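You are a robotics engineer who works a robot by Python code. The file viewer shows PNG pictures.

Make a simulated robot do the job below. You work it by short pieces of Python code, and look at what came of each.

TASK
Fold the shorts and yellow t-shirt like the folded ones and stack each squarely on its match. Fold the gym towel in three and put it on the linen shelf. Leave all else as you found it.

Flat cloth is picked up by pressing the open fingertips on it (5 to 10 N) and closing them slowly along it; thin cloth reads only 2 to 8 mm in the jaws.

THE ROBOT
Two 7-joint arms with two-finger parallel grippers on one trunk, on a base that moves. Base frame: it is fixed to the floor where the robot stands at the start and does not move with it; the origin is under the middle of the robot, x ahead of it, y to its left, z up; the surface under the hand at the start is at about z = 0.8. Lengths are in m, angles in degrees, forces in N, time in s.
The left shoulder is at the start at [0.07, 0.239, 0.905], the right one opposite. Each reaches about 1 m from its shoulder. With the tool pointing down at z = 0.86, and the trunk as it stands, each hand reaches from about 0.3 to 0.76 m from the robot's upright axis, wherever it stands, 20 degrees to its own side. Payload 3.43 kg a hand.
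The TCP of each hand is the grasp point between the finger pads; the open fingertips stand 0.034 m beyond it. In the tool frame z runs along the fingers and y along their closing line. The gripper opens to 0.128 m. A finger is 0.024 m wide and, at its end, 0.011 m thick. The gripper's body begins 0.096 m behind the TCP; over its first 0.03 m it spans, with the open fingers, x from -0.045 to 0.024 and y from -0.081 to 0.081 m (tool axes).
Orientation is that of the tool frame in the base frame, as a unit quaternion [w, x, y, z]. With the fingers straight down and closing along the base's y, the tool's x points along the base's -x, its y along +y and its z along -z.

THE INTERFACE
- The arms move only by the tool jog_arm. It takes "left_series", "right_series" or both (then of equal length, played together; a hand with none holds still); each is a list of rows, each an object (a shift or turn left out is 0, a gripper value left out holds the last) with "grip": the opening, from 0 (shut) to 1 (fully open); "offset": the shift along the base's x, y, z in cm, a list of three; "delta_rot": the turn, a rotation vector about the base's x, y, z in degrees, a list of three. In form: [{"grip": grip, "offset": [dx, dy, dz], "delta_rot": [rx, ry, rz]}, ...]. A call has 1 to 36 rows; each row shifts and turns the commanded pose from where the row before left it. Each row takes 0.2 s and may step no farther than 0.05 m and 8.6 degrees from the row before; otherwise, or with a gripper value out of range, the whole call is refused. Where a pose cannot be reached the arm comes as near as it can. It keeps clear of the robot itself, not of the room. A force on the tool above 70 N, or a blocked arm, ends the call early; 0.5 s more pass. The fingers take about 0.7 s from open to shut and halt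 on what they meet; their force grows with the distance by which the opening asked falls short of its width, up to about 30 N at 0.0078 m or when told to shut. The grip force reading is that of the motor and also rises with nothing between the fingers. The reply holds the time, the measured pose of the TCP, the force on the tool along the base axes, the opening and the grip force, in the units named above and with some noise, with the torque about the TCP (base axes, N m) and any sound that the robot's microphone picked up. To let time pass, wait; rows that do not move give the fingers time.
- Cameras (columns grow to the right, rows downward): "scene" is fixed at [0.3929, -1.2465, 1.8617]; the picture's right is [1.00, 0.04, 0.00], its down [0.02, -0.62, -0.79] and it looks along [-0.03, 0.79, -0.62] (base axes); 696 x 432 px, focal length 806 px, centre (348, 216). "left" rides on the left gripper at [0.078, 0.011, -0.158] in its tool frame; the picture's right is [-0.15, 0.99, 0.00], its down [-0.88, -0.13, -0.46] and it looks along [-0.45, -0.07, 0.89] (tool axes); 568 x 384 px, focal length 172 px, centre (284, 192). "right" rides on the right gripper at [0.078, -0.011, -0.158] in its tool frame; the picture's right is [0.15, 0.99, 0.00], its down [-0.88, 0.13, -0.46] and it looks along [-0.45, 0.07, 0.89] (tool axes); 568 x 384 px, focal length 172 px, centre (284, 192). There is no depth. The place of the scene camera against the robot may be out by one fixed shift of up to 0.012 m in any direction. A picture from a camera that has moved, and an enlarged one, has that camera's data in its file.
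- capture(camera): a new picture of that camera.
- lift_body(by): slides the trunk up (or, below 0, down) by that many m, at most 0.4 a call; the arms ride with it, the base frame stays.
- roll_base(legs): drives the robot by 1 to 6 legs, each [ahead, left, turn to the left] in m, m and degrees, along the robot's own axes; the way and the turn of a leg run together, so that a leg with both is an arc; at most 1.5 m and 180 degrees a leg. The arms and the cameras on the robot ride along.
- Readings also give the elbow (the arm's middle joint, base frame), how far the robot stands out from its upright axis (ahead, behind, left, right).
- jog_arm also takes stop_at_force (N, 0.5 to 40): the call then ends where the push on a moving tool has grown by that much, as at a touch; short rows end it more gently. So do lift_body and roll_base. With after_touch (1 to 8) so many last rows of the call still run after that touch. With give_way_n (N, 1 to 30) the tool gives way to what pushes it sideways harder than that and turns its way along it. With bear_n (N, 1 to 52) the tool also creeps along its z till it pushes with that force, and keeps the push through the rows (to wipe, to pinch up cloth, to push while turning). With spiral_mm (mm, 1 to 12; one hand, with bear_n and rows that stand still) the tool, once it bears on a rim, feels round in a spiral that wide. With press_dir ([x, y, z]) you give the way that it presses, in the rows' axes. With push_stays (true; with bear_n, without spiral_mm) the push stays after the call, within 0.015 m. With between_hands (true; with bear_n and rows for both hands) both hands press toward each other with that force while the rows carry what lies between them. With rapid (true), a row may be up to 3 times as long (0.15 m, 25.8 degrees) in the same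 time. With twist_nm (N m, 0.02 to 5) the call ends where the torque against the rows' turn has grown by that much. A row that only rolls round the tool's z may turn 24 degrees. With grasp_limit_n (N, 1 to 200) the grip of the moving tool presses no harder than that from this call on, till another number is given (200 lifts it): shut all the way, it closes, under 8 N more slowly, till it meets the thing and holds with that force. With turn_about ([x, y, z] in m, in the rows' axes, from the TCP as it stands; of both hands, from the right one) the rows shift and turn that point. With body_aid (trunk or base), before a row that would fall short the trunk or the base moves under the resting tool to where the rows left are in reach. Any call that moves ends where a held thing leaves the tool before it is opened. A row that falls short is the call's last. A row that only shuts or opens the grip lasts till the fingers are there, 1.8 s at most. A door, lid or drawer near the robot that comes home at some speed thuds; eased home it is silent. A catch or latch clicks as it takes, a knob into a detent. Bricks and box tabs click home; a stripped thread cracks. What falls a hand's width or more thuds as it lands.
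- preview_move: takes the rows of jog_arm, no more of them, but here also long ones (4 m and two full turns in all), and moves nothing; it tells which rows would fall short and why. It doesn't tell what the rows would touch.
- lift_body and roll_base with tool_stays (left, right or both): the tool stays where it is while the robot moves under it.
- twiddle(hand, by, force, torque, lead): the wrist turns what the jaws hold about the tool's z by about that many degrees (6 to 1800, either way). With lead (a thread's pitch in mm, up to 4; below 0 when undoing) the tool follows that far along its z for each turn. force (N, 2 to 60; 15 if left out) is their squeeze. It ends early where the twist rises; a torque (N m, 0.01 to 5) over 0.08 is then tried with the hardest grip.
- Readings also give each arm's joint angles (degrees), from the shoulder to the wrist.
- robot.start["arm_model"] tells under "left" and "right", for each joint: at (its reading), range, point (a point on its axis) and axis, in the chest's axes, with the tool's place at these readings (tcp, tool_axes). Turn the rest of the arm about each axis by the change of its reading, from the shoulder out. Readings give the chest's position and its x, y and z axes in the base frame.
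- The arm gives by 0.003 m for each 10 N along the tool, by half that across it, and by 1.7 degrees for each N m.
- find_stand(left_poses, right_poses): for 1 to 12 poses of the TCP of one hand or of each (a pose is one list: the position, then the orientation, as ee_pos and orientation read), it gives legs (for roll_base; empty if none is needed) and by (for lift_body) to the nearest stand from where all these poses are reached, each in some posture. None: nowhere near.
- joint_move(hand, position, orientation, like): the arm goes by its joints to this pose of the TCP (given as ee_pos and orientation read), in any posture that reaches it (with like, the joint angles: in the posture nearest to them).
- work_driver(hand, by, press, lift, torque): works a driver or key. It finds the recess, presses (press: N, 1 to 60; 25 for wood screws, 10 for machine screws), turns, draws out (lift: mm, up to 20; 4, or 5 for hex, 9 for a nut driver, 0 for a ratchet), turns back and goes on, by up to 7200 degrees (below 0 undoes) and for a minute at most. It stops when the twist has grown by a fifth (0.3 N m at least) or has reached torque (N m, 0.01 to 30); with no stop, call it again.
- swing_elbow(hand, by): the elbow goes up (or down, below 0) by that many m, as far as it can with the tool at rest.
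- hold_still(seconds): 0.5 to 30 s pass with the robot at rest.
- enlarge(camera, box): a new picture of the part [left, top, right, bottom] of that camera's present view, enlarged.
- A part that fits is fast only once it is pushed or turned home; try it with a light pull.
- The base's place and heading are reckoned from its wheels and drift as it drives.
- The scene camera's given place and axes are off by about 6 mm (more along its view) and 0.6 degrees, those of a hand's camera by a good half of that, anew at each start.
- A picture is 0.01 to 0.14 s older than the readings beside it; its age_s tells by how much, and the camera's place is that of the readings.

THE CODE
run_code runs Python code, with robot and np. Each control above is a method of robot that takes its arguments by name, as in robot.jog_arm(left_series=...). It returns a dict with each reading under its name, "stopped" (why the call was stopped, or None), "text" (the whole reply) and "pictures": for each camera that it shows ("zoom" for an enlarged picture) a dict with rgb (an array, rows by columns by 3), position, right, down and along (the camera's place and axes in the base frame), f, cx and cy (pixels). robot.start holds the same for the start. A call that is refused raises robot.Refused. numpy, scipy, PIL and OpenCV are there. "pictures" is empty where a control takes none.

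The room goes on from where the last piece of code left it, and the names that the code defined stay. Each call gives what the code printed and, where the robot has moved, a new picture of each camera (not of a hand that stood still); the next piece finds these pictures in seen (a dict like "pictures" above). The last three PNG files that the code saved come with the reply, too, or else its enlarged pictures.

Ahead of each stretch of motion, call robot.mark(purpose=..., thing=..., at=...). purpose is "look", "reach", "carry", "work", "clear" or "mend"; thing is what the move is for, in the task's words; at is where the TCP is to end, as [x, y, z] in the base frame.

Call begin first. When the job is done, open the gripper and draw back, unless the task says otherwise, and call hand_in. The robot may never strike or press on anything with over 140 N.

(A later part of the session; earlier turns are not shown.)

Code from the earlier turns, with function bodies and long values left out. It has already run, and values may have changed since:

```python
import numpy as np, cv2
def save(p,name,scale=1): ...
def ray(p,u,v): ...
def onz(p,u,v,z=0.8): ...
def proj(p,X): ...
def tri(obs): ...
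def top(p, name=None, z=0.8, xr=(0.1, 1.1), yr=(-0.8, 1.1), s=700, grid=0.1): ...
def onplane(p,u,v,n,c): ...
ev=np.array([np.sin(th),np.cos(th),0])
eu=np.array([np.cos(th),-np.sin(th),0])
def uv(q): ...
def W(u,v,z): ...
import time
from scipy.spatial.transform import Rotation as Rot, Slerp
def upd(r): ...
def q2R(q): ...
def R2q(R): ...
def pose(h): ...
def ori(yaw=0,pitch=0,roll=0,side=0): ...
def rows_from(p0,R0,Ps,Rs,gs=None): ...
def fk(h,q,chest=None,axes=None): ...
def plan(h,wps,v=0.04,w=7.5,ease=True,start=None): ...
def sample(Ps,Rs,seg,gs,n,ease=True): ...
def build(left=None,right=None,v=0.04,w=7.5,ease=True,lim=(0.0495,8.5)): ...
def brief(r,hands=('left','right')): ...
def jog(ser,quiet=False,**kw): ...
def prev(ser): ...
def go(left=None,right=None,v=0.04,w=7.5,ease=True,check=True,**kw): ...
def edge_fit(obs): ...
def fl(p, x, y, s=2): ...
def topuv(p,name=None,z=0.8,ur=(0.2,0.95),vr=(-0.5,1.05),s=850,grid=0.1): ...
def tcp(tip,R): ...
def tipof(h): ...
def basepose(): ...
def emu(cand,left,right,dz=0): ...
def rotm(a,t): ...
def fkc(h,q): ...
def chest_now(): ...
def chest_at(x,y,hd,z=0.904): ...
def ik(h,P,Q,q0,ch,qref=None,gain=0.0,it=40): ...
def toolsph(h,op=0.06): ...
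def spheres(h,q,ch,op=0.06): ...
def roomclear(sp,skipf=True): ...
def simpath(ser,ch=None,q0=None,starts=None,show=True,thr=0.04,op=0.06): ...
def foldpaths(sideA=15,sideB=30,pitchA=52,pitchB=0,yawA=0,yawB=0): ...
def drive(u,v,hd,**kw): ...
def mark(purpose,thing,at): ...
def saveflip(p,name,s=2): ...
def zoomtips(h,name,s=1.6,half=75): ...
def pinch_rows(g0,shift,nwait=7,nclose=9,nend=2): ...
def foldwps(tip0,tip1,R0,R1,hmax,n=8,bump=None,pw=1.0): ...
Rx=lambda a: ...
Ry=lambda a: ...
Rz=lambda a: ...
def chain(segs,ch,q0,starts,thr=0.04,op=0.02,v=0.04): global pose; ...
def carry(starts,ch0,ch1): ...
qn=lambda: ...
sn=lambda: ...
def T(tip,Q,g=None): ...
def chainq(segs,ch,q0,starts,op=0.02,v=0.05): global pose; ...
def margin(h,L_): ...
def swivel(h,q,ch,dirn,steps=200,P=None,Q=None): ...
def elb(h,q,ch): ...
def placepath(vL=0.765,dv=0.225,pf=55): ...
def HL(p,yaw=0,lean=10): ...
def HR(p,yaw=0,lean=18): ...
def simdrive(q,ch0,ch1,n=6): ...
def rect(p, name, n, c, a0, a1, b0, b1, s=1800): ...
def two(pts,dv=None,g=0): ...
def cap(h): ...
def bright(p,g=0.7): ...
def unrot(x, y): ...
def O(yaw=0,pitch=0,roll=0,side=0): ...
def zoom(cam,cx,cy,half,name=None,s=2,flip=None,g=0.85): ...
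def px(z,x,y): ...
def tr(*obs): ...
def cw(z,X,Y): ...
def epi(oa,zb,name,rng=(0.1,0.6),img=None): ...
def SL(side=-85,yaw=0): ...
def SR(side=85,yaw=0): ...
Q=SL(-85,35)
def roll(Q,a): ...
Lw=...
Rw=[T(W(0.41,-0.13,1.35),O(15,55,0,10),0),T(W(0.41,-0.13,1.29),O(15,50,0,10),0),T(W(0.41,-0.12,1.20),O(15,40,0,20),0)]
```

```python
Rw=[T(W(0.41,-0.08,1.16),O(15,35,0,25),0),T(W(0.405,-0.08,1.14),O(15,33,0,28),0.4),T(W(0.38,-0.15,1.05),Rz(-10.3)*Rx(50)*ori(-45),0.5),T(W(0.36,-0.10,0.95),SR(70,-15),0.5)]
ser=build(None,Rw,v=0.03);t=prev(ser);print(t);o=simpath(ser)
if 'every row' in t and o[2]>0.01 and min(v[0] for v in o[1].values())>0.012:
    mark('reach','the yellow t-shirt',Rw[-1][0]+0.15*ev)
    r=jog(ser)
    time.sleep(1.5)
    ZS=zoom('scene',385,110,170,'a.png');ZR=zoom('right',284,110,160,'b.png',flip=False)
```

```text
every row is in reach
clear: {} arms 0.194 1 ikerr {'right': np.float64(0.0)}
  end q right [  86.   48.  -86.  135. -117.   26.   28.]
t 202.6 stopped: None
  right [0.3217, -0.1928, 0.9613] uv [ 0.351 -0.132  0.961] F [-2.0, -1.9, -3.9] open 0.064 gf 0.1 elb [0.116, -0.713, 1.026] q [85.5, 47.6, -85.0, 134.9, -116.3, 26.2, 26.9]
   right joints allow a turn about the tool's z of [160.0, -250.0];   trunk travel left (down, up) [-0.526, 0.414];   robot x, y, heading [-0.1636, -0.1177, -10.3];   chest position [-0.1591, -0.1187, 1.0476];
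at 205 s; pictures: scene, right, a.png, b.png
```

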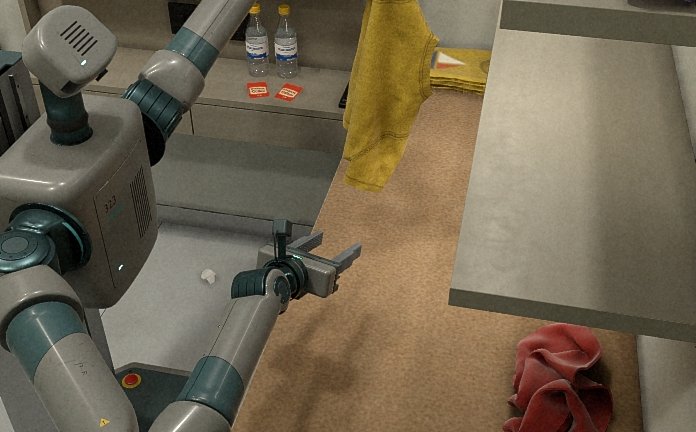

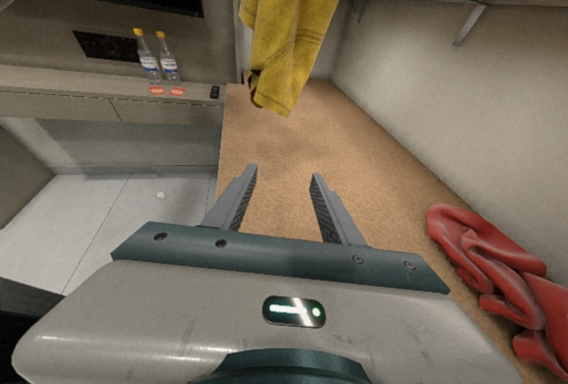

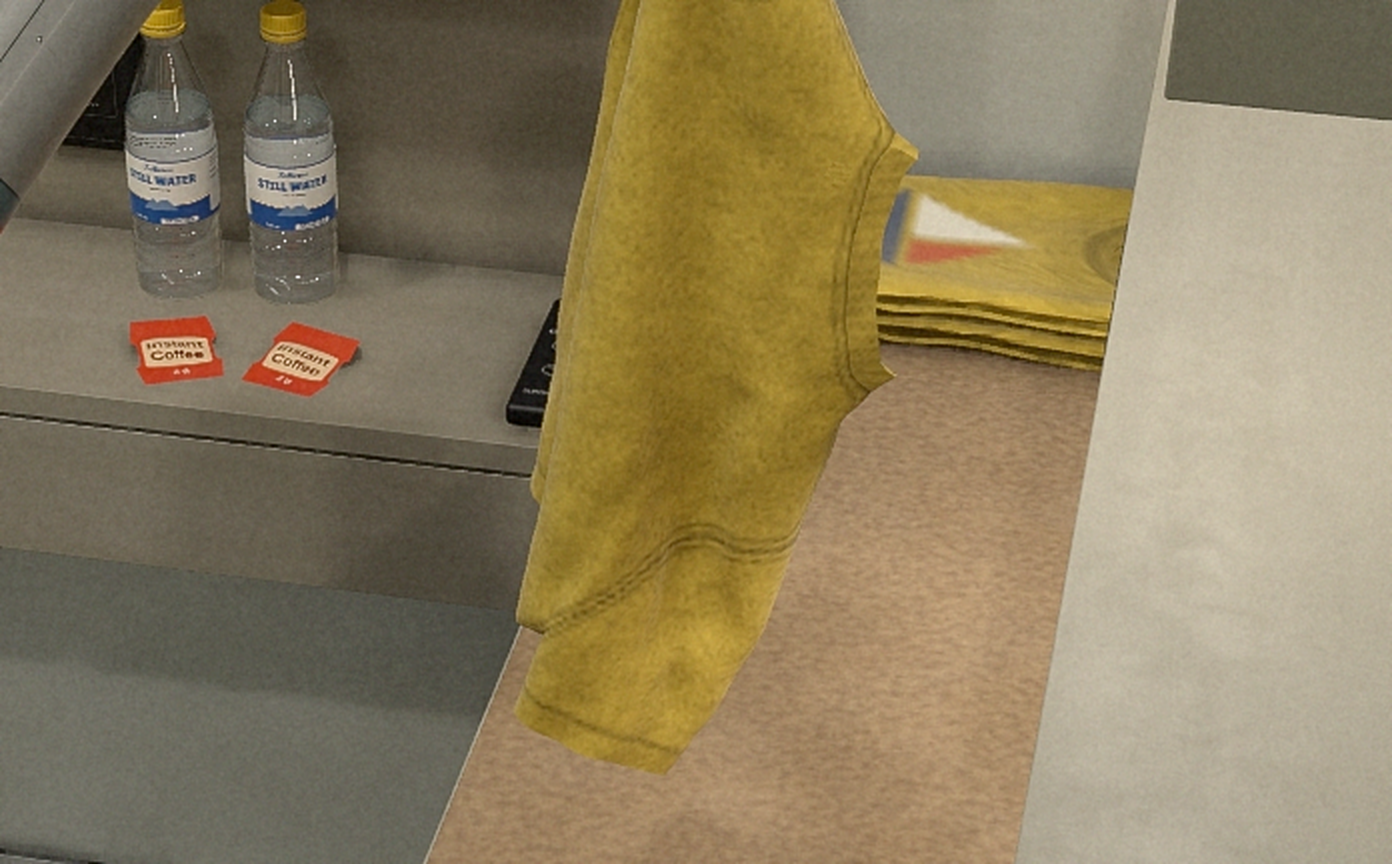

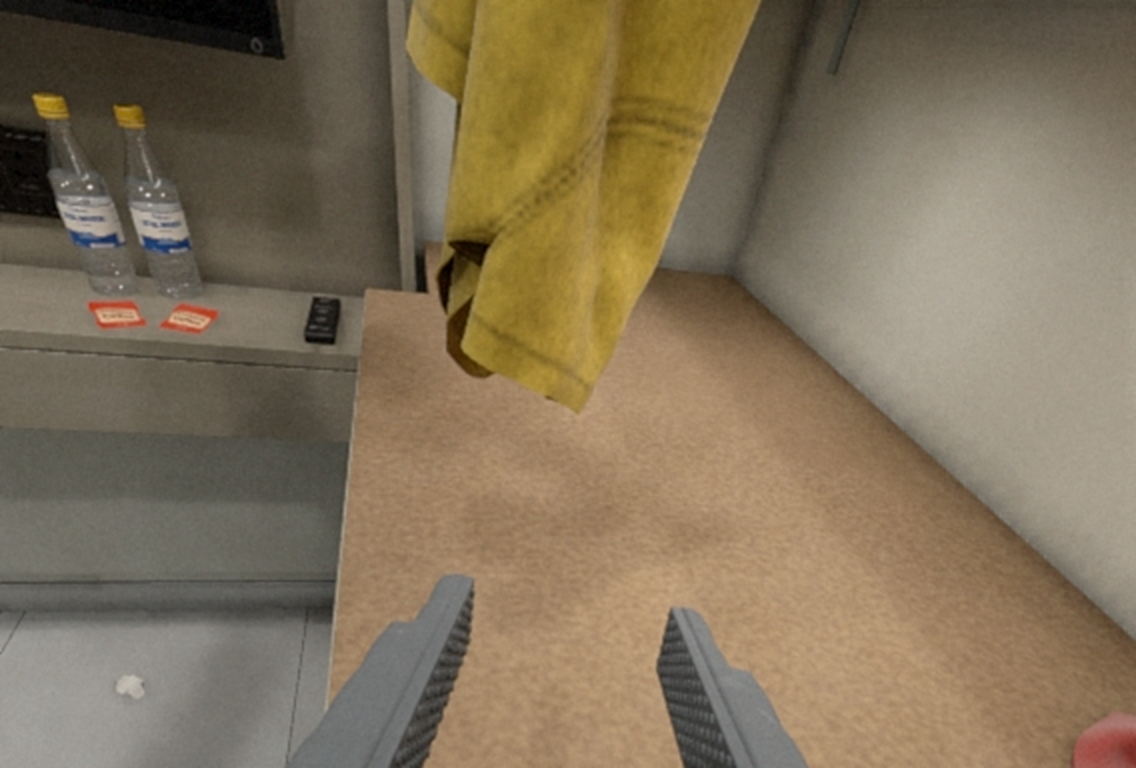

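```python
print('corner',tr((ZS,668,772),(ZR,580,412)),'other',tr((ZS,515,712),(ZR,463,345)),'armhole top',tr((ZS,798,540),(ZR,703,135)),'armpit',tr((ZS,545,632),(ZR,490,245)))
print(uv(tipof('left')))
for nm,a in [('neck1',(893,378)),('neck2',(917,155))]: print(nm,uv(onplane(*px(ZS,*a),ev,0.09)))
ZL=zoom('left',284,100,148,'a.png')
```

```text
corner (array([0.398, 0.057, 0.95 ]), array([0.002, 0.002])) other (array([0.333, 0.032, 0.99 ]), array([0.004, 0.004])) armhole top (array([0.447, 0.098, 1.06 ]), array([0.001, 0.001])) armpit (array([0.344, 0.05 , 1.023]), array([0.005, 0.005]))
[0.4  0.1  1.42]
neck1 [0.484 0.09  1.153]
neck2 [0.487 0.09  1.257]
at 206 s; pictures: a.png
```

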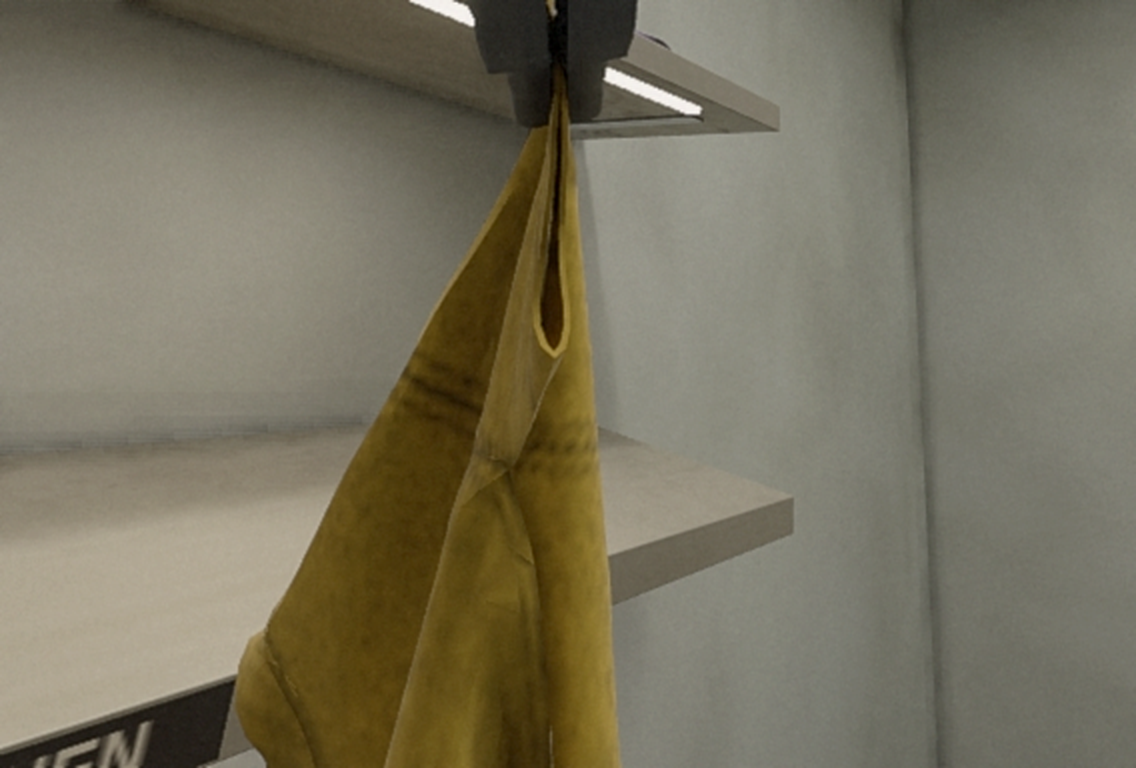

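```python
Q=SR(97,-62);d=Q.apply([0,0,1]);print(uv(d))
C=W(0.398,0.057,0.95)
Rw=[T(W(0.335,-0.03,0.935),SR(88,-45),0.4),T(C-0.055*d+[0,0,-0.002],Q,0.36)]
ser=build(None,Rw,v=0.03);t=prev(ser);print(t);o=simpath(ser)
if 'every row' in t and o[2]>0.01 and min(v[0] for v in o[1].values())>0.012:
    mark('reach','the yellow t-shirt',tcp(C+0.015*d+[0,0,0.015],Q))
    r=jog(ser)
    ZS=zoom('scene',365,165,70,'a.png');ZR=zoom('right',287,130,80,'b.png',flip=False)
```

```text
[0.876 0.466 0.122]
right hand would fall short: row 3, 4, 5, 6, 7, 8 (row 3: joint 4 at its end (1 is at the shoulder); short by 0.013 m and 5.0 degrees; another posture of the arm reaches the last pose; with body_aid the robot looks for a place from which the rows are in reach)
clear: {('right', 'table'): (0.004, 'row', 3, 'sph', 33)} arms 0.202 8 ikerr {'right': np.float64(0.112)}
  end q right [ -20.  -23.  -37.  134. -164.   36.  -45.]
at 206 s; pictures: scene
```

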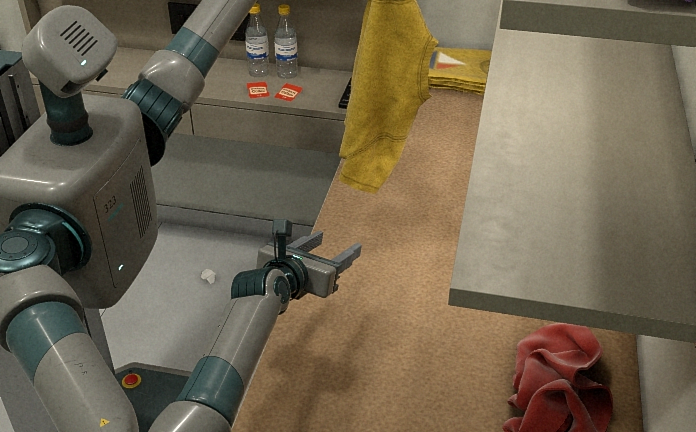

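```python
tl=tipof('left');Ql=pose('left')[1]
Lw=[T(tl+0.03*eu+[0,0,0.01],Rz(33)*Ql,0)]
Q=SR(95,-29);d=Q.apply([0,0,1]);C=W(0.452,0.063,0.96)
Rw=[T(C-0.11*d+[0,0,0.003],Q,0.38)]
ser=build(Lw,Rw,v=0.02,w=4);t=prev(ser);print(t);o=simpath(ser)
if 'every row' in t and o[2]>0.01 and min(v[0] for v in o[1].values())>0.012:
    mark('reach','the yellow t-shirt',tcp(C+0.015*d+[0,0,0.015],Q))
    r=jog(ser);time.sleep(2)
    ZS=zoom('scene',395,150,90,'a.png');ZR=zoom('right',287,120,90,'b.png',flip=False)
```

```text
every row is in reach
clear: {('right', 'table'): (-0.009, 'row', 9, 'sph', 33)} arms 0.328 9 ikerr {'left': np.float64(0.0), 'right': np.float64(0.0)}
  end q left [ 159.   55. -102.  112.  -97.   60. -111.]
  end q right [  37.   24.  -49.  133. -155.   36.   25.]
at 206 s; pictures: scene
```

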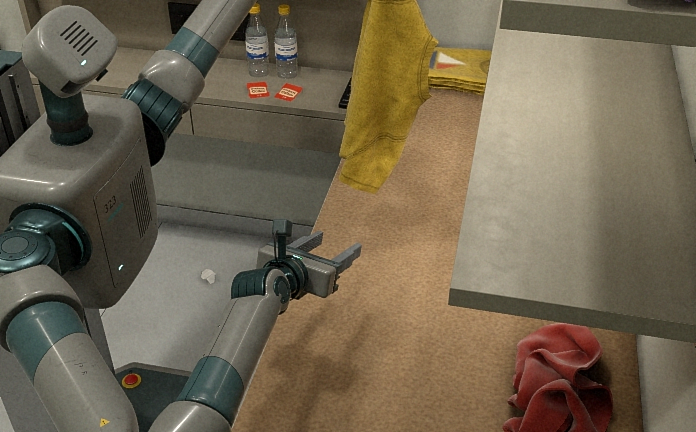

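```python
Lw=[T(tl+0.04*eu+[0,0,0.09],Rz(33)*Ql,0)]
Q=SR(90,-27);d=Q.apply([0,0,1]);C=W(0.462,0.063,1.04)
Rw=[T(C-0.10*d+[0,0,0.008],Q,0.38)]
ser=build(Lw,Rw,v=0.02,w=4);t=prev(ser);print(t);o=simpath(ser)
if 'every row' in t and o[2]>0.01 and min(v[0] for v in o[1].values())>0.03:
    mark('reach','the yellow t-shirt',tcp(C+0.015*d+[0,0,0.015],Q))
    r=jog(ser);time.sleep(2)
    ZS=zoom('scene',405,110,90,'a.png');ZR=zoom('right',287,120,90,'b.png',flip=False)
```

```text
every row is in reach
clear: {} arms 0.329 6 ikerr {'left': np.float64(0.0), 'right': np.float64(0.0)}
  end q left [ 159.   48.  -99.   96.  -90.   62. -121.]
  end q right [  67.   31.  -63.  132. -153.   40.   50.]
t 209.4 stopped: None
  left [0.421, 0.0344, 1.5144] uv [0.408 0.109 1.514] F [0.9, 0.9, -0.1] open 0.0029 gf 11.5 elb [0.135, 0.375, 1.323] q [154.6, 48.7, -90.8, 95.8, -92.3, 66.9, -122.4]
  right [0.3852, -0.127, 1.0473] uv [ 0.402 -0.056  1.047] F [-1.5, -3.3, -4.4] open 0.048 gf 0.1 elb [0.183, -0.614, 0.9] q [65.6, 29.2, -60.3, 132.2, -151.2, 41.3, 47.9]
   left joints allow a turn about the tool's z of [50.0, -290.0];   right joints allow a turn about the tool's z of [180.0, -240.0];   trunk travel left (down, up) [-0.526, 0.414];   robot x, y, heading [-0.1636, -0.1177, -10.3];   chest position [-0.1589, -0.1187, 1.0451];
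at 210 s; pictures: scene, right, left, a.png, b.png
```

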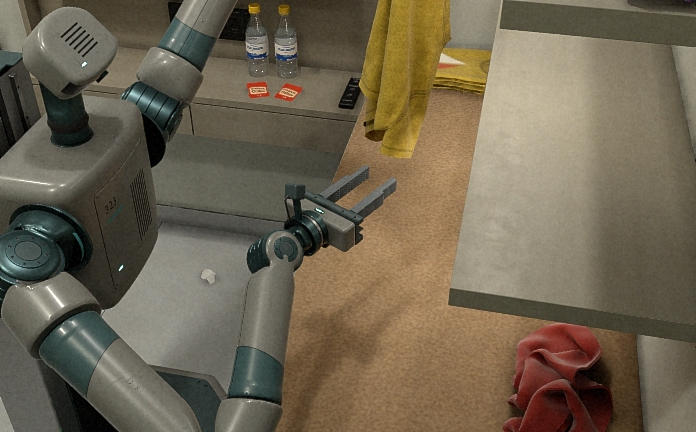

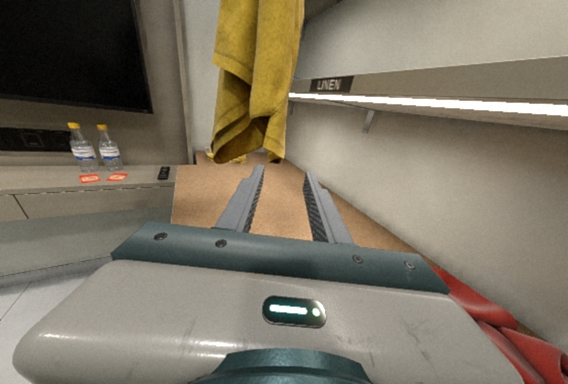

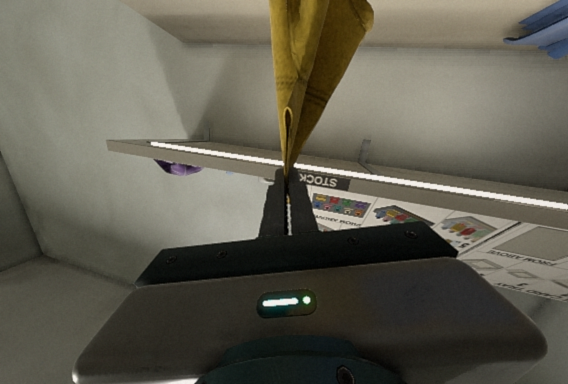

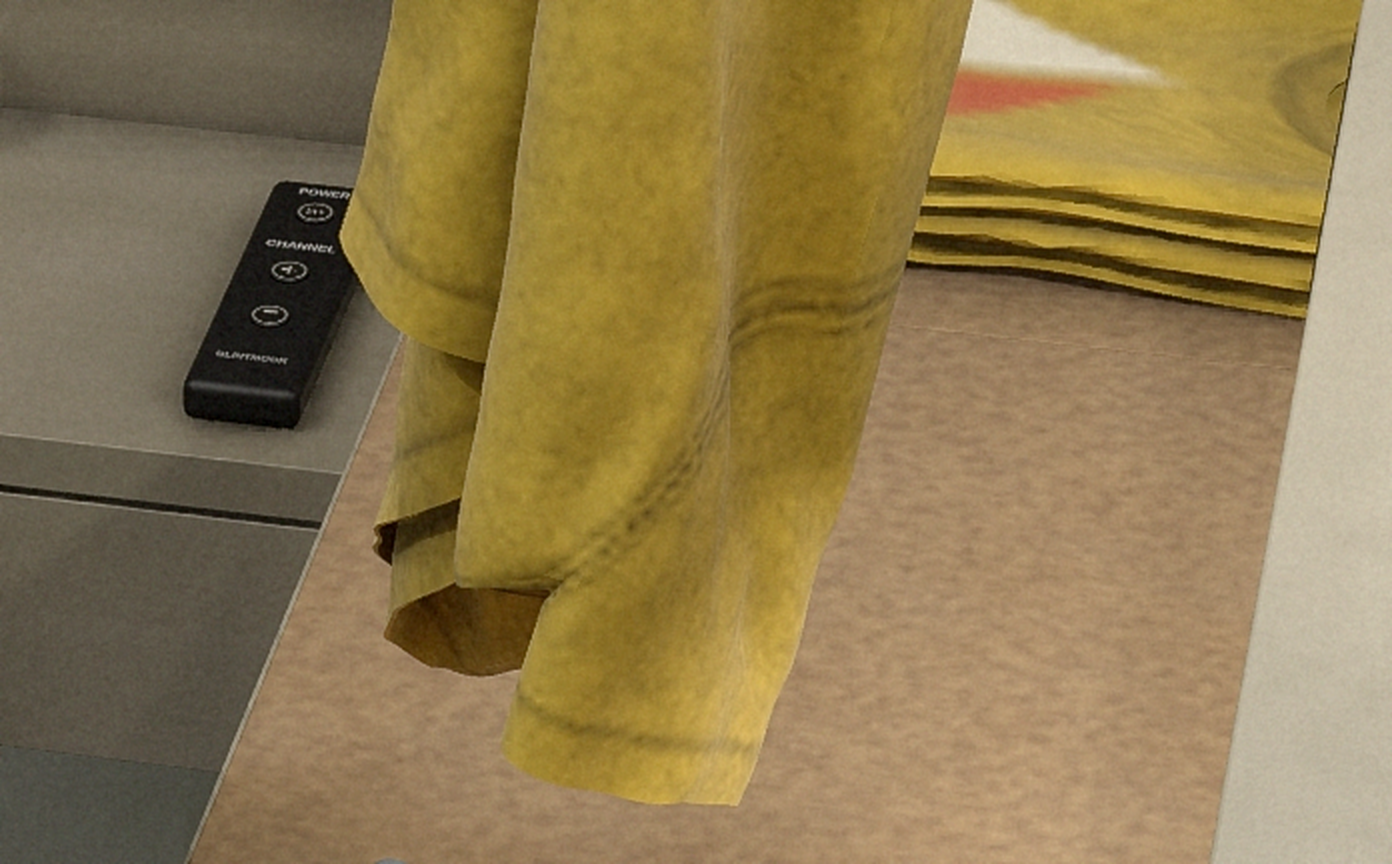

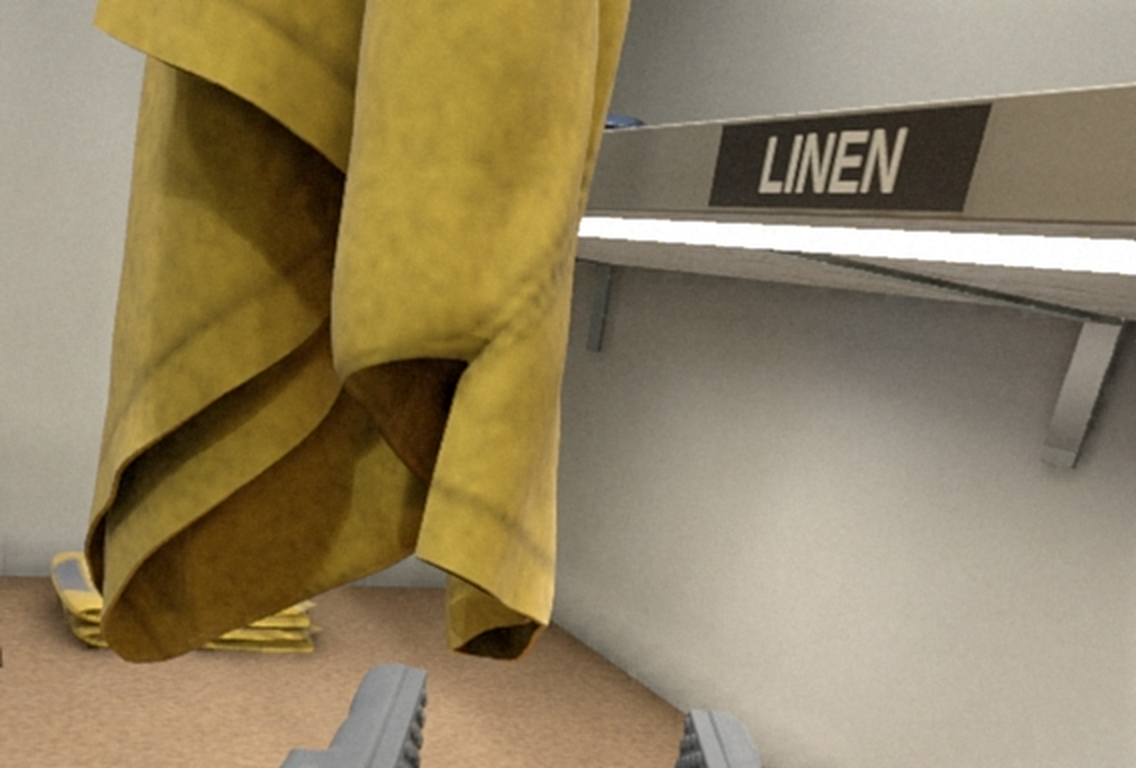

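```python
print('underarm',tr((ZS,505,757),(ZR,415,555)))
for b in [(550,625),(520,657),(480,657),(452,650)]:
    print(b,[tr((ZS,*a),(ZR,*b)) for a in [(740,804),(660,803)]])
print(uv(tipof('right')))
```

```text
underarm (array([0.405, 0.019, 1.071]), array([0., 0.]))
(550, 625) [(array([0.456, 0.048, 1.047]), array([0.001, 0.001])), (array([0.441, 0.026, 1.057]), array([0.002, 0.002]))]
(520, 657) [(array([0.455, 0.062, 1.035]), array([0.001, 0.001])), (array([0.44 , 0.038, 1.046]), array([0.004, 0.004]))]
(480, 657) [(array([0.452, 0.078, 1.027]), array([0.001, 0.001])), (array([0.437, 0.052, 1.039]), array([0.002, 0.002]))]
(452, 650) [(array([0.45 , 0.088, 1.023]), array([0.004, 0.004])), (array([0.435, 0.061, 1.036]), array([0.001, 0.001]))]
[ 0.417 -0.026  1.047]
at 210 s; pictures: none, as the robot has not moved
```

```python
Q=SR(92,-22);d=Q.apply([0,0,1]);E=W(0.455,0.083,1.052)
Rw=[T(E-0.06*d-[0,0,0.018],Q,0.45),T(E-0.012*d-[0,0,0.014],Q,0.45),T(E,Q,0.45)]
ser=build(None,Rw,v=0.018,w=4);t=prev(ser);print(t);o=simpath(ser)
if 'every row' in t and min(v[0] for v in o[1].values())>0.025:
    r=jog(ser,quiet=True)
    r=jog({'right_series':[{'grip':0.3},{'grip':0.15},{'grip':0.0},{'grip':0.0}]})
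    ZS=zoom('scene',405,140,70,'a.png');ZR=zoom('right',287,150,70,'b.png',flip=False)
```

```text
every row is in reach
clear: {} arms 0.329 7 ikerr {'right': np.float64(0.0)}
  end q right [  69.   17.  -65.  115. -150.   32.   43.]
t 218.3 stopped: None
  right [0.4449, -0.0277, 1.0507] uv [0.443 0.052 1.051] F [-2.0, -3.4, -5.0] open 0.0032 gf 10.1 elb [0.235, -0.52, 0.895] q [67.1, 14.9, -62.3, 114.9, -147.5, 34.2, 38.2]
   right joints allow a turn about the tool's z of [140.0, -230.0];   trunk travel left (down, up) [-0.526, 0.414];   robot x, y, heading [-0.1636, -0.1177, -10.3];   chest position [-0.1586, -0.1182, 1.045];
at 218 s; pictures: scene, right, a.png, b.png
```

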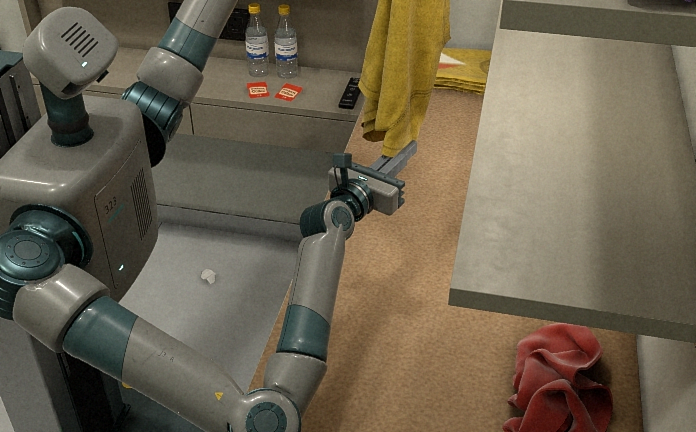

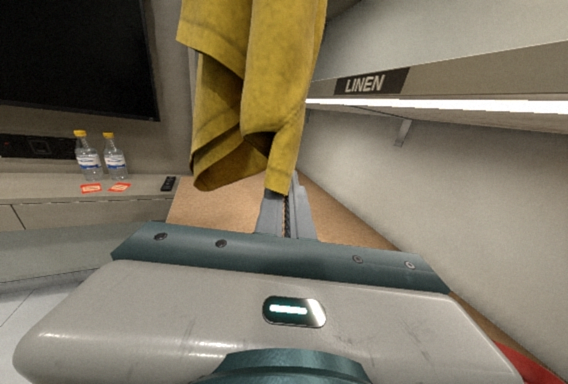

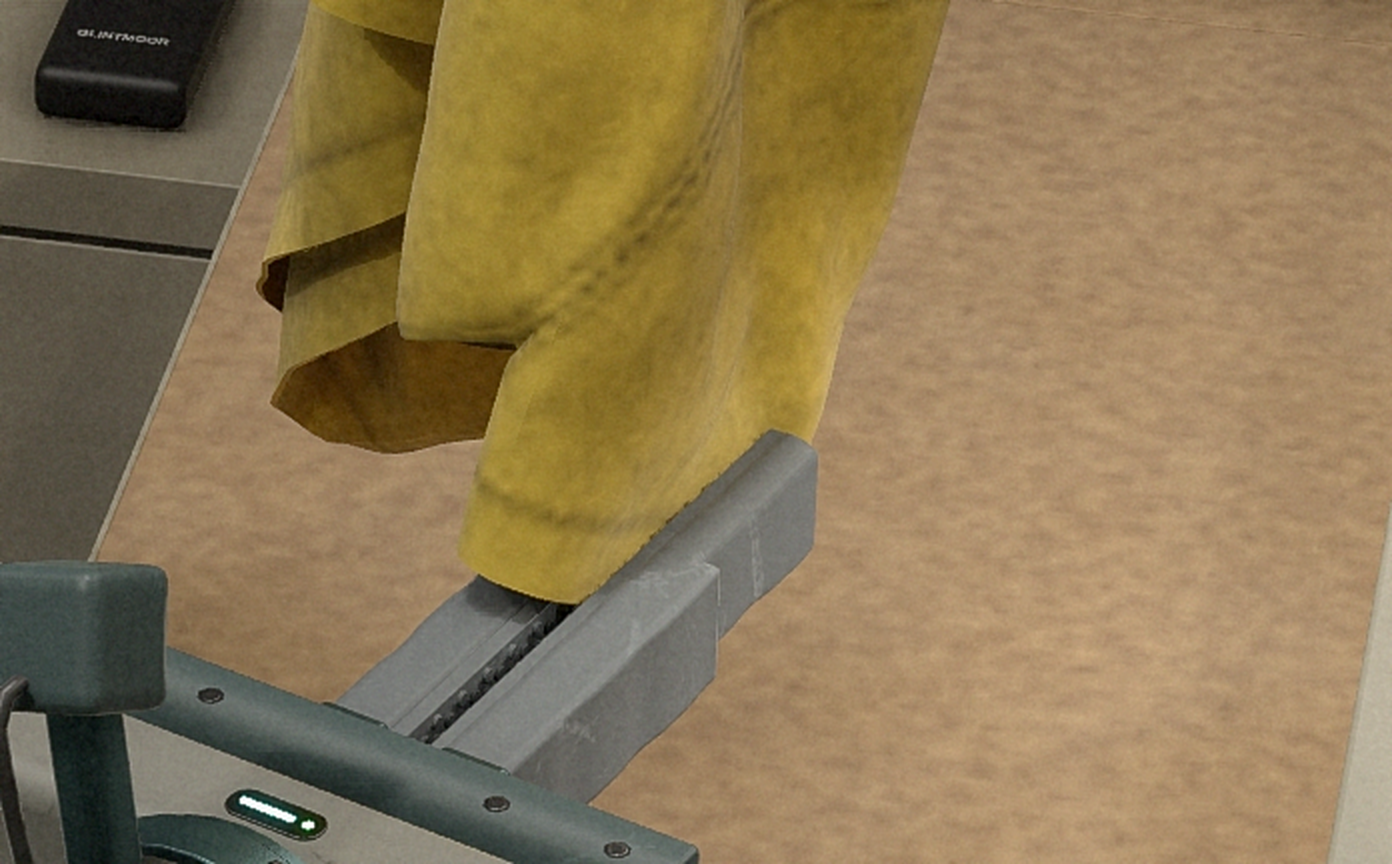

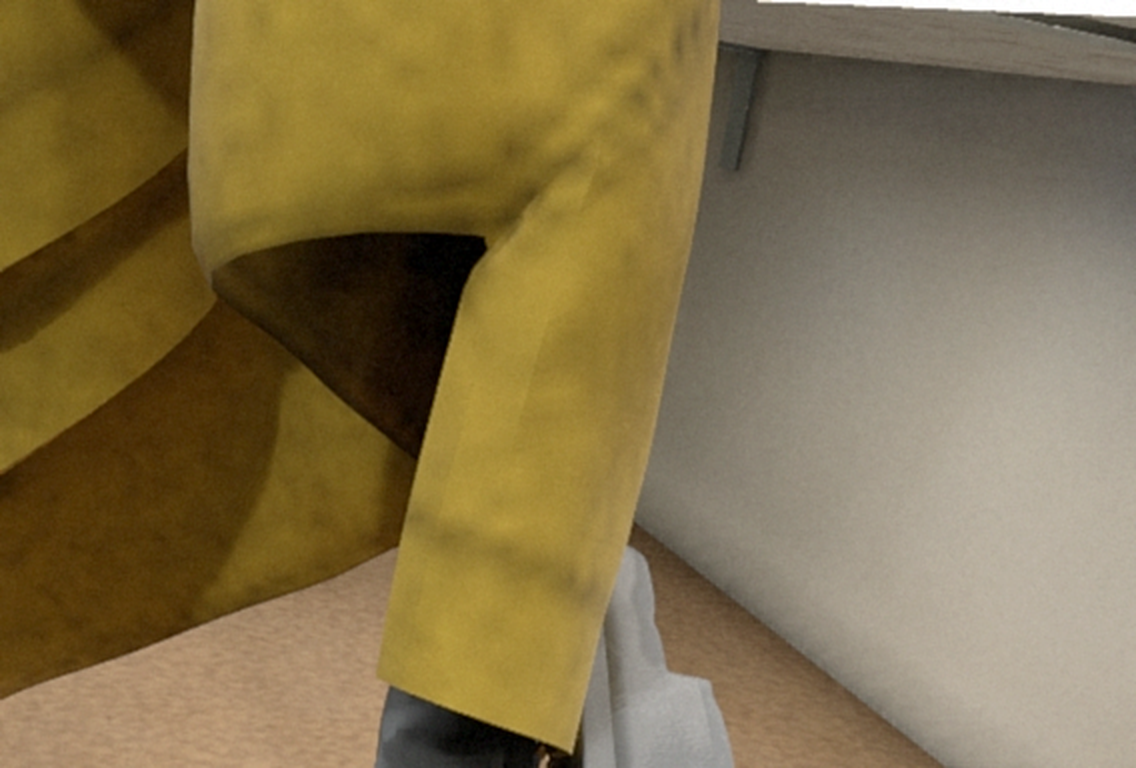

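```python
Q0=pose('right')[1]
Lw=[T(W(0.42,0.10,1.45),roll(SL(-82,62),162),0),T(W(0.41,0.09,1.38),roll(SL(-82,50),158),0),T(W(0.40,0.085,1.32),roll(SL(-82,38),155),0)]
Rw=[T(W(0.44,-0.05,1.10),roll(SR(88,-25),-45),0),T(W(0.42,-0.22,1.21),roll(SR(85,-32),-105),0),T(W(0.40,-0.345,1.32),roll(SR(82,-38),-155),0)]
ser=build(Lw,Rw,v=0.035,w=7.5);t=prev(ser);print(t);o=simpath(ser);print(margin('left',o[0]['left']),margin('right',o[0]['right']))
if 'every row' in t and o[2]>0.01 and min(v[0] for v in o[1].values())>0.025:
    mark('work','the yellow t-shirt',Rw[-1][0])
    r=jog(ser)
```

```text
every row is in reach
clear: {} arms 0.301 12 ikerr {'left': np.float64(0.0), 'right': np.float64(0.084)}
  end q left [ 130.   72.  -83.  114.  -58.   42. -154.]
  end q right [ 170.   57. -147.  115. -164.  -20.  -38.]
(16, 1) (0, 1)
t 219.5 stopped: stopped in row 1 (right hand): the arm was blocked (forearm on something outside); the commanded pose is now the measured one
  left [0.421, 0.036, 1.5139] uv [0.408 0.111 1.514] F [1.0, 0.5, 0.4] open 0.0029 gf 11.3 elb [0.134, 0.375, 1.323] q [154.6, 48.6, -90.8, 95.8, -92.3, 66.9, -122.3]
  right [0.4461, -0.0296, 1.053] uv [0.444 0.051 1.053] F [-2.2, -3.4, -4.3] open 0.0032 gf 10.5 elb [0.229, -0.5, 0.864] q [62.2, 12.2, -55.7, 114.9, -142.3, 38.3, 27.9]
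   left joints allow a turn about the tool's z of [50.0, -290.0];   right joints allow a turn about the tool's z of [120.0, -230.0];   the right forearm leant on something, up to 30 N ;   trunk travel left (down, up) [-0.526, 0.414];   robot x, y, heading [-0.1635, -0.1176, -10.2];   chest position [-0.159, -0.1176, 1.0449];   stops so far 1;   stopped in row 1 (right hand) the arm was blocked (forearm on something outside); the commanded pose is now the measured one;
at 220 s; pictures: scene, right
```

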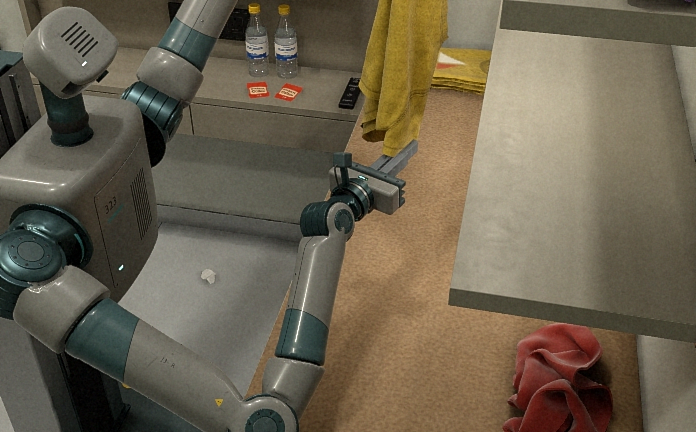

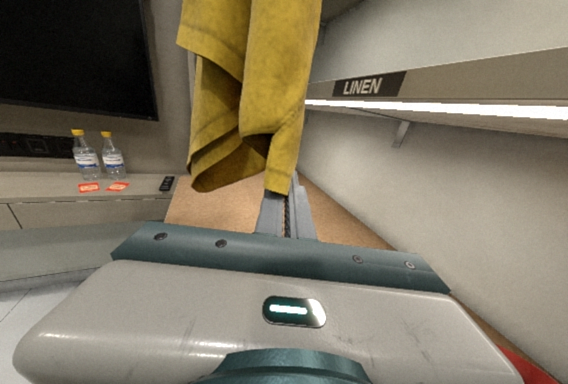

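```python
mark('mend','the yellow t-shirt',pose('right')[0])
r=upd(robot.swing_elbow(hand='right',by=0.22));brief(r)
def spheres(h,q,ch,op=0.06):
    c,C=ch;t,R,P,A=fkc(h,q);ts=toolsph(h,op)
    out=[np.c_[ts[:,:3]@R.T+t,ts[:,3]]]
    s=np.linspace(0,1,7)[:,None]
    out.append(np.c_[P[5]+(P[3]-P[5])*s,np.array([.05,.047,.047,.05,.055,.06,.08])])
    out.append(np.c_[P[3]+(P[1]-P[3])*s,np.array([.08,.06,.058,.058,.06,.065,.075])])
    a=A[4]*np.sign((P[4]-P[5])@A[4]);out.append(np.array([np.r_[P[5]+a*l,r_] for l,r_ in((0.1,.047),(0.17,.05),(0.24,.058),(0.3,.06))]))
    o=np.vstack(out);o[:,:3]=o[:,:3]@C.T+c
    return o
print('at contact',roomclear(spheres('right',[62.2,12.2,-55.7,114.9,-142.3,38.3,27.9],chest_now()))['table'])
ser=build(Lw,Rw,v=0.035,w=7.5);t=prev(ser);print(t);o=simpath(ser);print(margin('left',o[0]['left']),margin('right',o[0]['right']))
print([np.round(elb('right',a[0],chest_now()),2) for a in o[0]['right']][::3]);print([np.round(a[0]) for a in o[0]['right']][::3])
```

```text
t 221.0 stopped: None
  left [0.4211, 0.0348, 1.5144] uv [0.408 0.11  1.514] F [0.7, 0.4, 0.2] open 0.0029 gf 11.5 elb [0.134, 0.375, 1.323] q [154.6, 48.7, -90.8, 95.8, -92.3, 66.9, -122.3]
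  right [0.4462, -0.0303, 1.0524] uv [0.444 0.05  1.052] F [-1.9, -2.6, -4.7] open 0.0032 gf 10.2 elb [0.244, -0.551, 0.971] q [78.6, 19.3, -76.1, 114.9, -163.3, 28.0, 63.7]
   right hand out of reach, approached as far as the arm can row 1;   the right forearm leant on something, up to 15 N ;   trunk travel left (down, up) [-0.526, 0.414];   robot x, y, heading [-0.1636, -0.1177, -10.3];   chest position [-0.1586, -0.1183, 1.0454];   stops so far 1;
at contact (-0.009, 35)
every row is in reach
clear: {} arms 0.301 12 ikerr {'left': np.float64(0.0), 'right': np.float64(0.084)}
  end q left [ 130.   72.  -83.  114.  -58.   42. -154.]
  end q right [ 170.   57. -147.  115. -164.  -20.  -38.]
(16, 1) (0, 1)
[array([ 0.33, -0.5 ,  0.95]), array([ 0.32, -0.57,  1.  ]), array([ 0.28, -0.63,  1.07]), array([ 0.22, -0.69,  1.15]), array([ 0.14, -0.72,  1.22]), array([ 0.05, -0.73,  1.27]), array([ 0.  , -0.73,  1.29]), array([ 0.  , -0.73,  1.29])]
[array([  75.,   20.,  -71.,  116., -156.,   29.,   51.]), array([  82.,   30.,  -75.,  123., -153.,   28.,   35.]), array([  94.,   40.,  -82.,  127., -152.,   25.,   22.]), array([ 110.,   49.,  -94.,  130., -149.,   18.,    7.]), array([ 132.,   56., -112.,  130., -147.,    9.,   -9.]), array([ 157.,   57., -136.,  127., -150.,   -3.,  -20.]), array([ 170.,   56., -147.,  122., -164.,  -13.,  -23.]), array([ 170.,   57., -147.,  115., -164.,  -20.,  -38.])]
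at 221 s; pictures: scene, right
```

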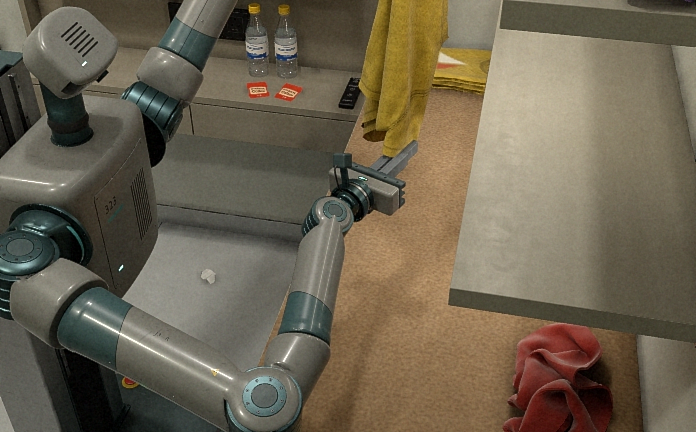

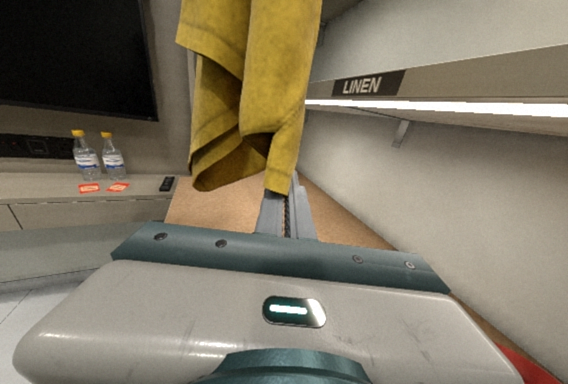

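```python
Lw=[T(W(0.435,0.10,1.50),roll(SL(-80,72),165),0),T(W(0.42,0.10,1.45),roll(SL(-76,62),162),0),T(W(0.41,0.09,1.38),roll(SL(-72,50),158),0),T(W(0.40,0.085,1.30),roll(SL(-68,42),150),0)]
Rw=[T(W(0.45,0.06,1.075),SR(68,-27),0),T(W(0.44,-0.05,1.12),roll(SR(62,-35),-45),0),T(W(0.42,-0.22,1.21),roll(SR(64,-40),-105),0),T(W(0.40,-0.345,1.30),roll(SR(68,-42),-150),0)]
ser=build(Lw,Rw,v=0.035,w=7.5);t=prev(ser);print(t);o=simpath(ser);print(margin('left',o[0]['left']),margin('right',o[0]['right']))
print([np.round(elb('right',a[0],chest_now()),2) for a in o[0]['right']][::3]);print([np.round(a[0]) for a in o[0]['right']][::3])
```

```text
every row is in reach
clear: {} arms 0.262 6 ikerr {'left': np.float64(0.0), 'right': np.float64(0.0)}
  end q left [ 136.   67.  -86.  110.  -61.   58. -142.]
  end q right [ 143.   65.  -95.  112.  -60.   52. -139.]
(16, 1) (8, 5)
[array([ 0.34, -0.5 ,  0.99]), array([ 0.32, -0.5 ,  1.18]), array([ 0.28, -0.54,  1.25]), array([ 0.22, -0.58,  1.29]), array([ 0.17, -0.63,  1.31]), array([ 0.12, -0.68,  1.29]), array([ 0.09, -0.72,  1.26]), array([ 0.07, -0.75,  1.23])]
[array([  81.,   20.,  -76.,  115., -156.,   31.,   60.]), array([ 108.,   20.,  -90.,  114., -124.,   36.,   58.]), array([ 121.,   25.,  -98.,  117., -115.,   33.,   37.]), array([ 132.,   31., -106.,  121., -107.,   30.,   12.]), array([ 140.,   39., -112.,  123.,  -94.,   28.,  -21.]), array([ 144.,   48., -111.,  123.,  -81.,   32.,  -58.]), array([ 144.,   56., -105.,  120.,  -71.,   40.,  -92.]), array([ 144.,   62.,  -98.,  116.,  -64.,   48., -124.])]
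at 221 s; pictures: scene
```

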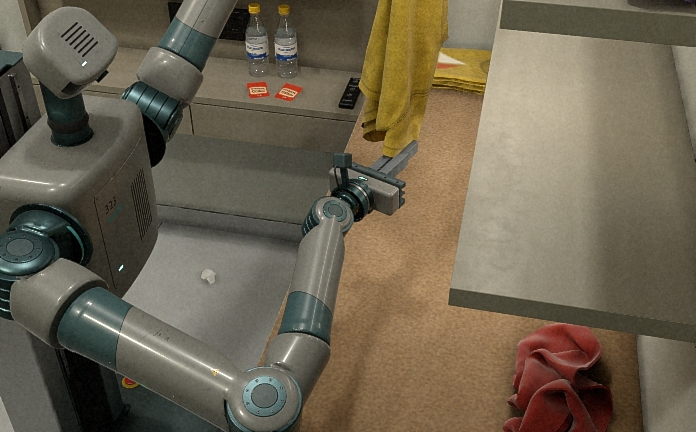

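```python
def safe(Lw=None,Rw=None,v=0.035,w=7.5,room=0.015,arms=0.008,op=0.03,run=True,ease=True,**kw):
    ser=build(Lw,Rw,v=v,w=w,ease=ease);t=prev(ser);o=simpath(ser,op=op)
    err=max(max(a[1] for a in o[0][h]) for h in o[0]);mg={h:margin(h,o[0][h]) for h in o[0]}
    mr=min(x[0] for x in o[1].values());print('rows',len(next(iter(ser.values()))),'margins',mg)
    if 'every row' not in t or o[2]<arms or mr<room or err>0.005:
        print('NOT MOVED',t,o[2],mr,err);return None
    if not run: return o
    return jog(ser,**kw)
mark('work','the yellow t-shirt',Rw[-1][0])
r=safe(Lw,Rw)
```

```text
clear: {} arms 0.267 6 ikerr {'left': np.float64(0.0), 'right': np.float64(0.0)}
  end q left [ 136.   67.  -86.  110.  -61.   58. -142.]
  end q right [ 143.   65.  -95.  112.  -60.   52. -139.]
rows 24 margins {'left': (16, 1), 'right': (8, 5)}
t 226.3 stopped: None
  left [0.3922, 0.0366, 1.3121] uv [0.379 0.106 1.312] F [0.6, -2.8, -0.3] open 0.0032 gf 11.7 elb [0.151, 0.455, 1.189] q [136.1, 67.2, -84.7, 110.3, -60.7, 58.4, -141.3]
  right [0.3079, -0.4304, 1.313] uv [ 0.38  -0.368  1.313] F [0.3, 2.5, -4.7] open 0.0035 gf 10.6 elb [-0.064, -0.759, 1.207] q [138.1, 64.3, -87.5, 112.1, -62.8, 54.8, -137.4]
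   left joints allow a turn about the tool's z of [30.0, -320.0];   right joints allow a turn about the tool's z of [320.0, -40.0];   trunk travel left (down, up) [-0.526, 0.414];   robot x, y, heading [-0.1636, -0.1177, -10.3];   chest position [-0.1596, -0.1193, 1.0454];   stops so far 1;
at 226 s; pictures: scene, right, left
```

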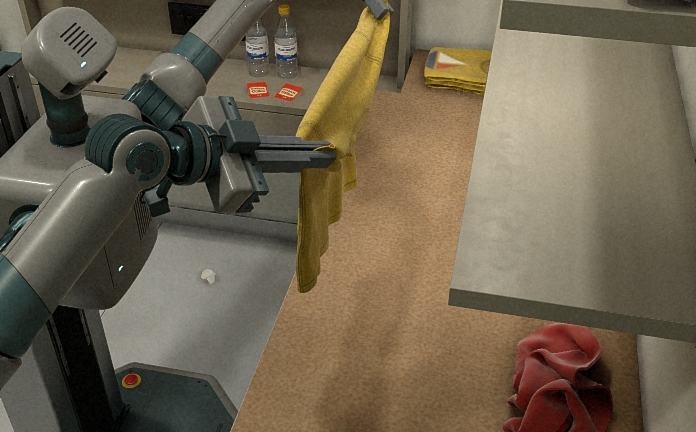

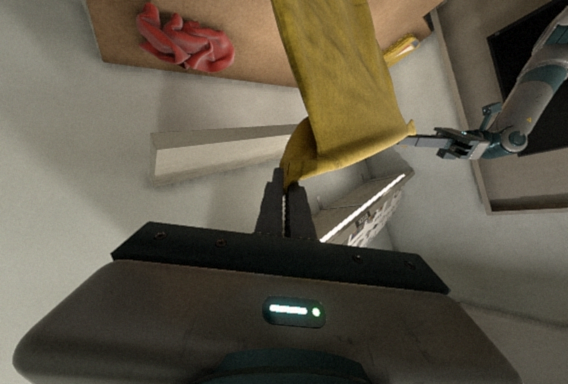

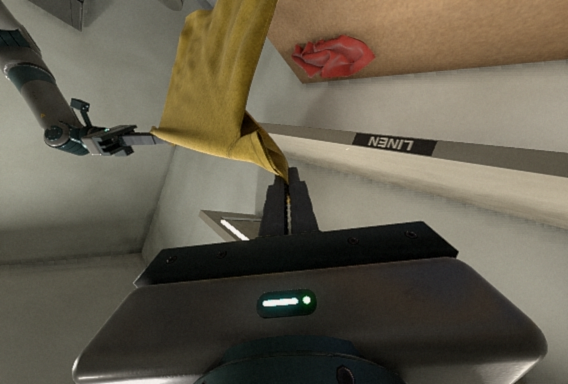

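```python
ZL=zoom('left',215,100,148,'a.png');ZR=zoom('right',345,100,148,'b.png');ZS=zoom('scene',345,150,240,'c.png')
```

```text
at 228 s; pictures: a.png, b.png, c.png
```

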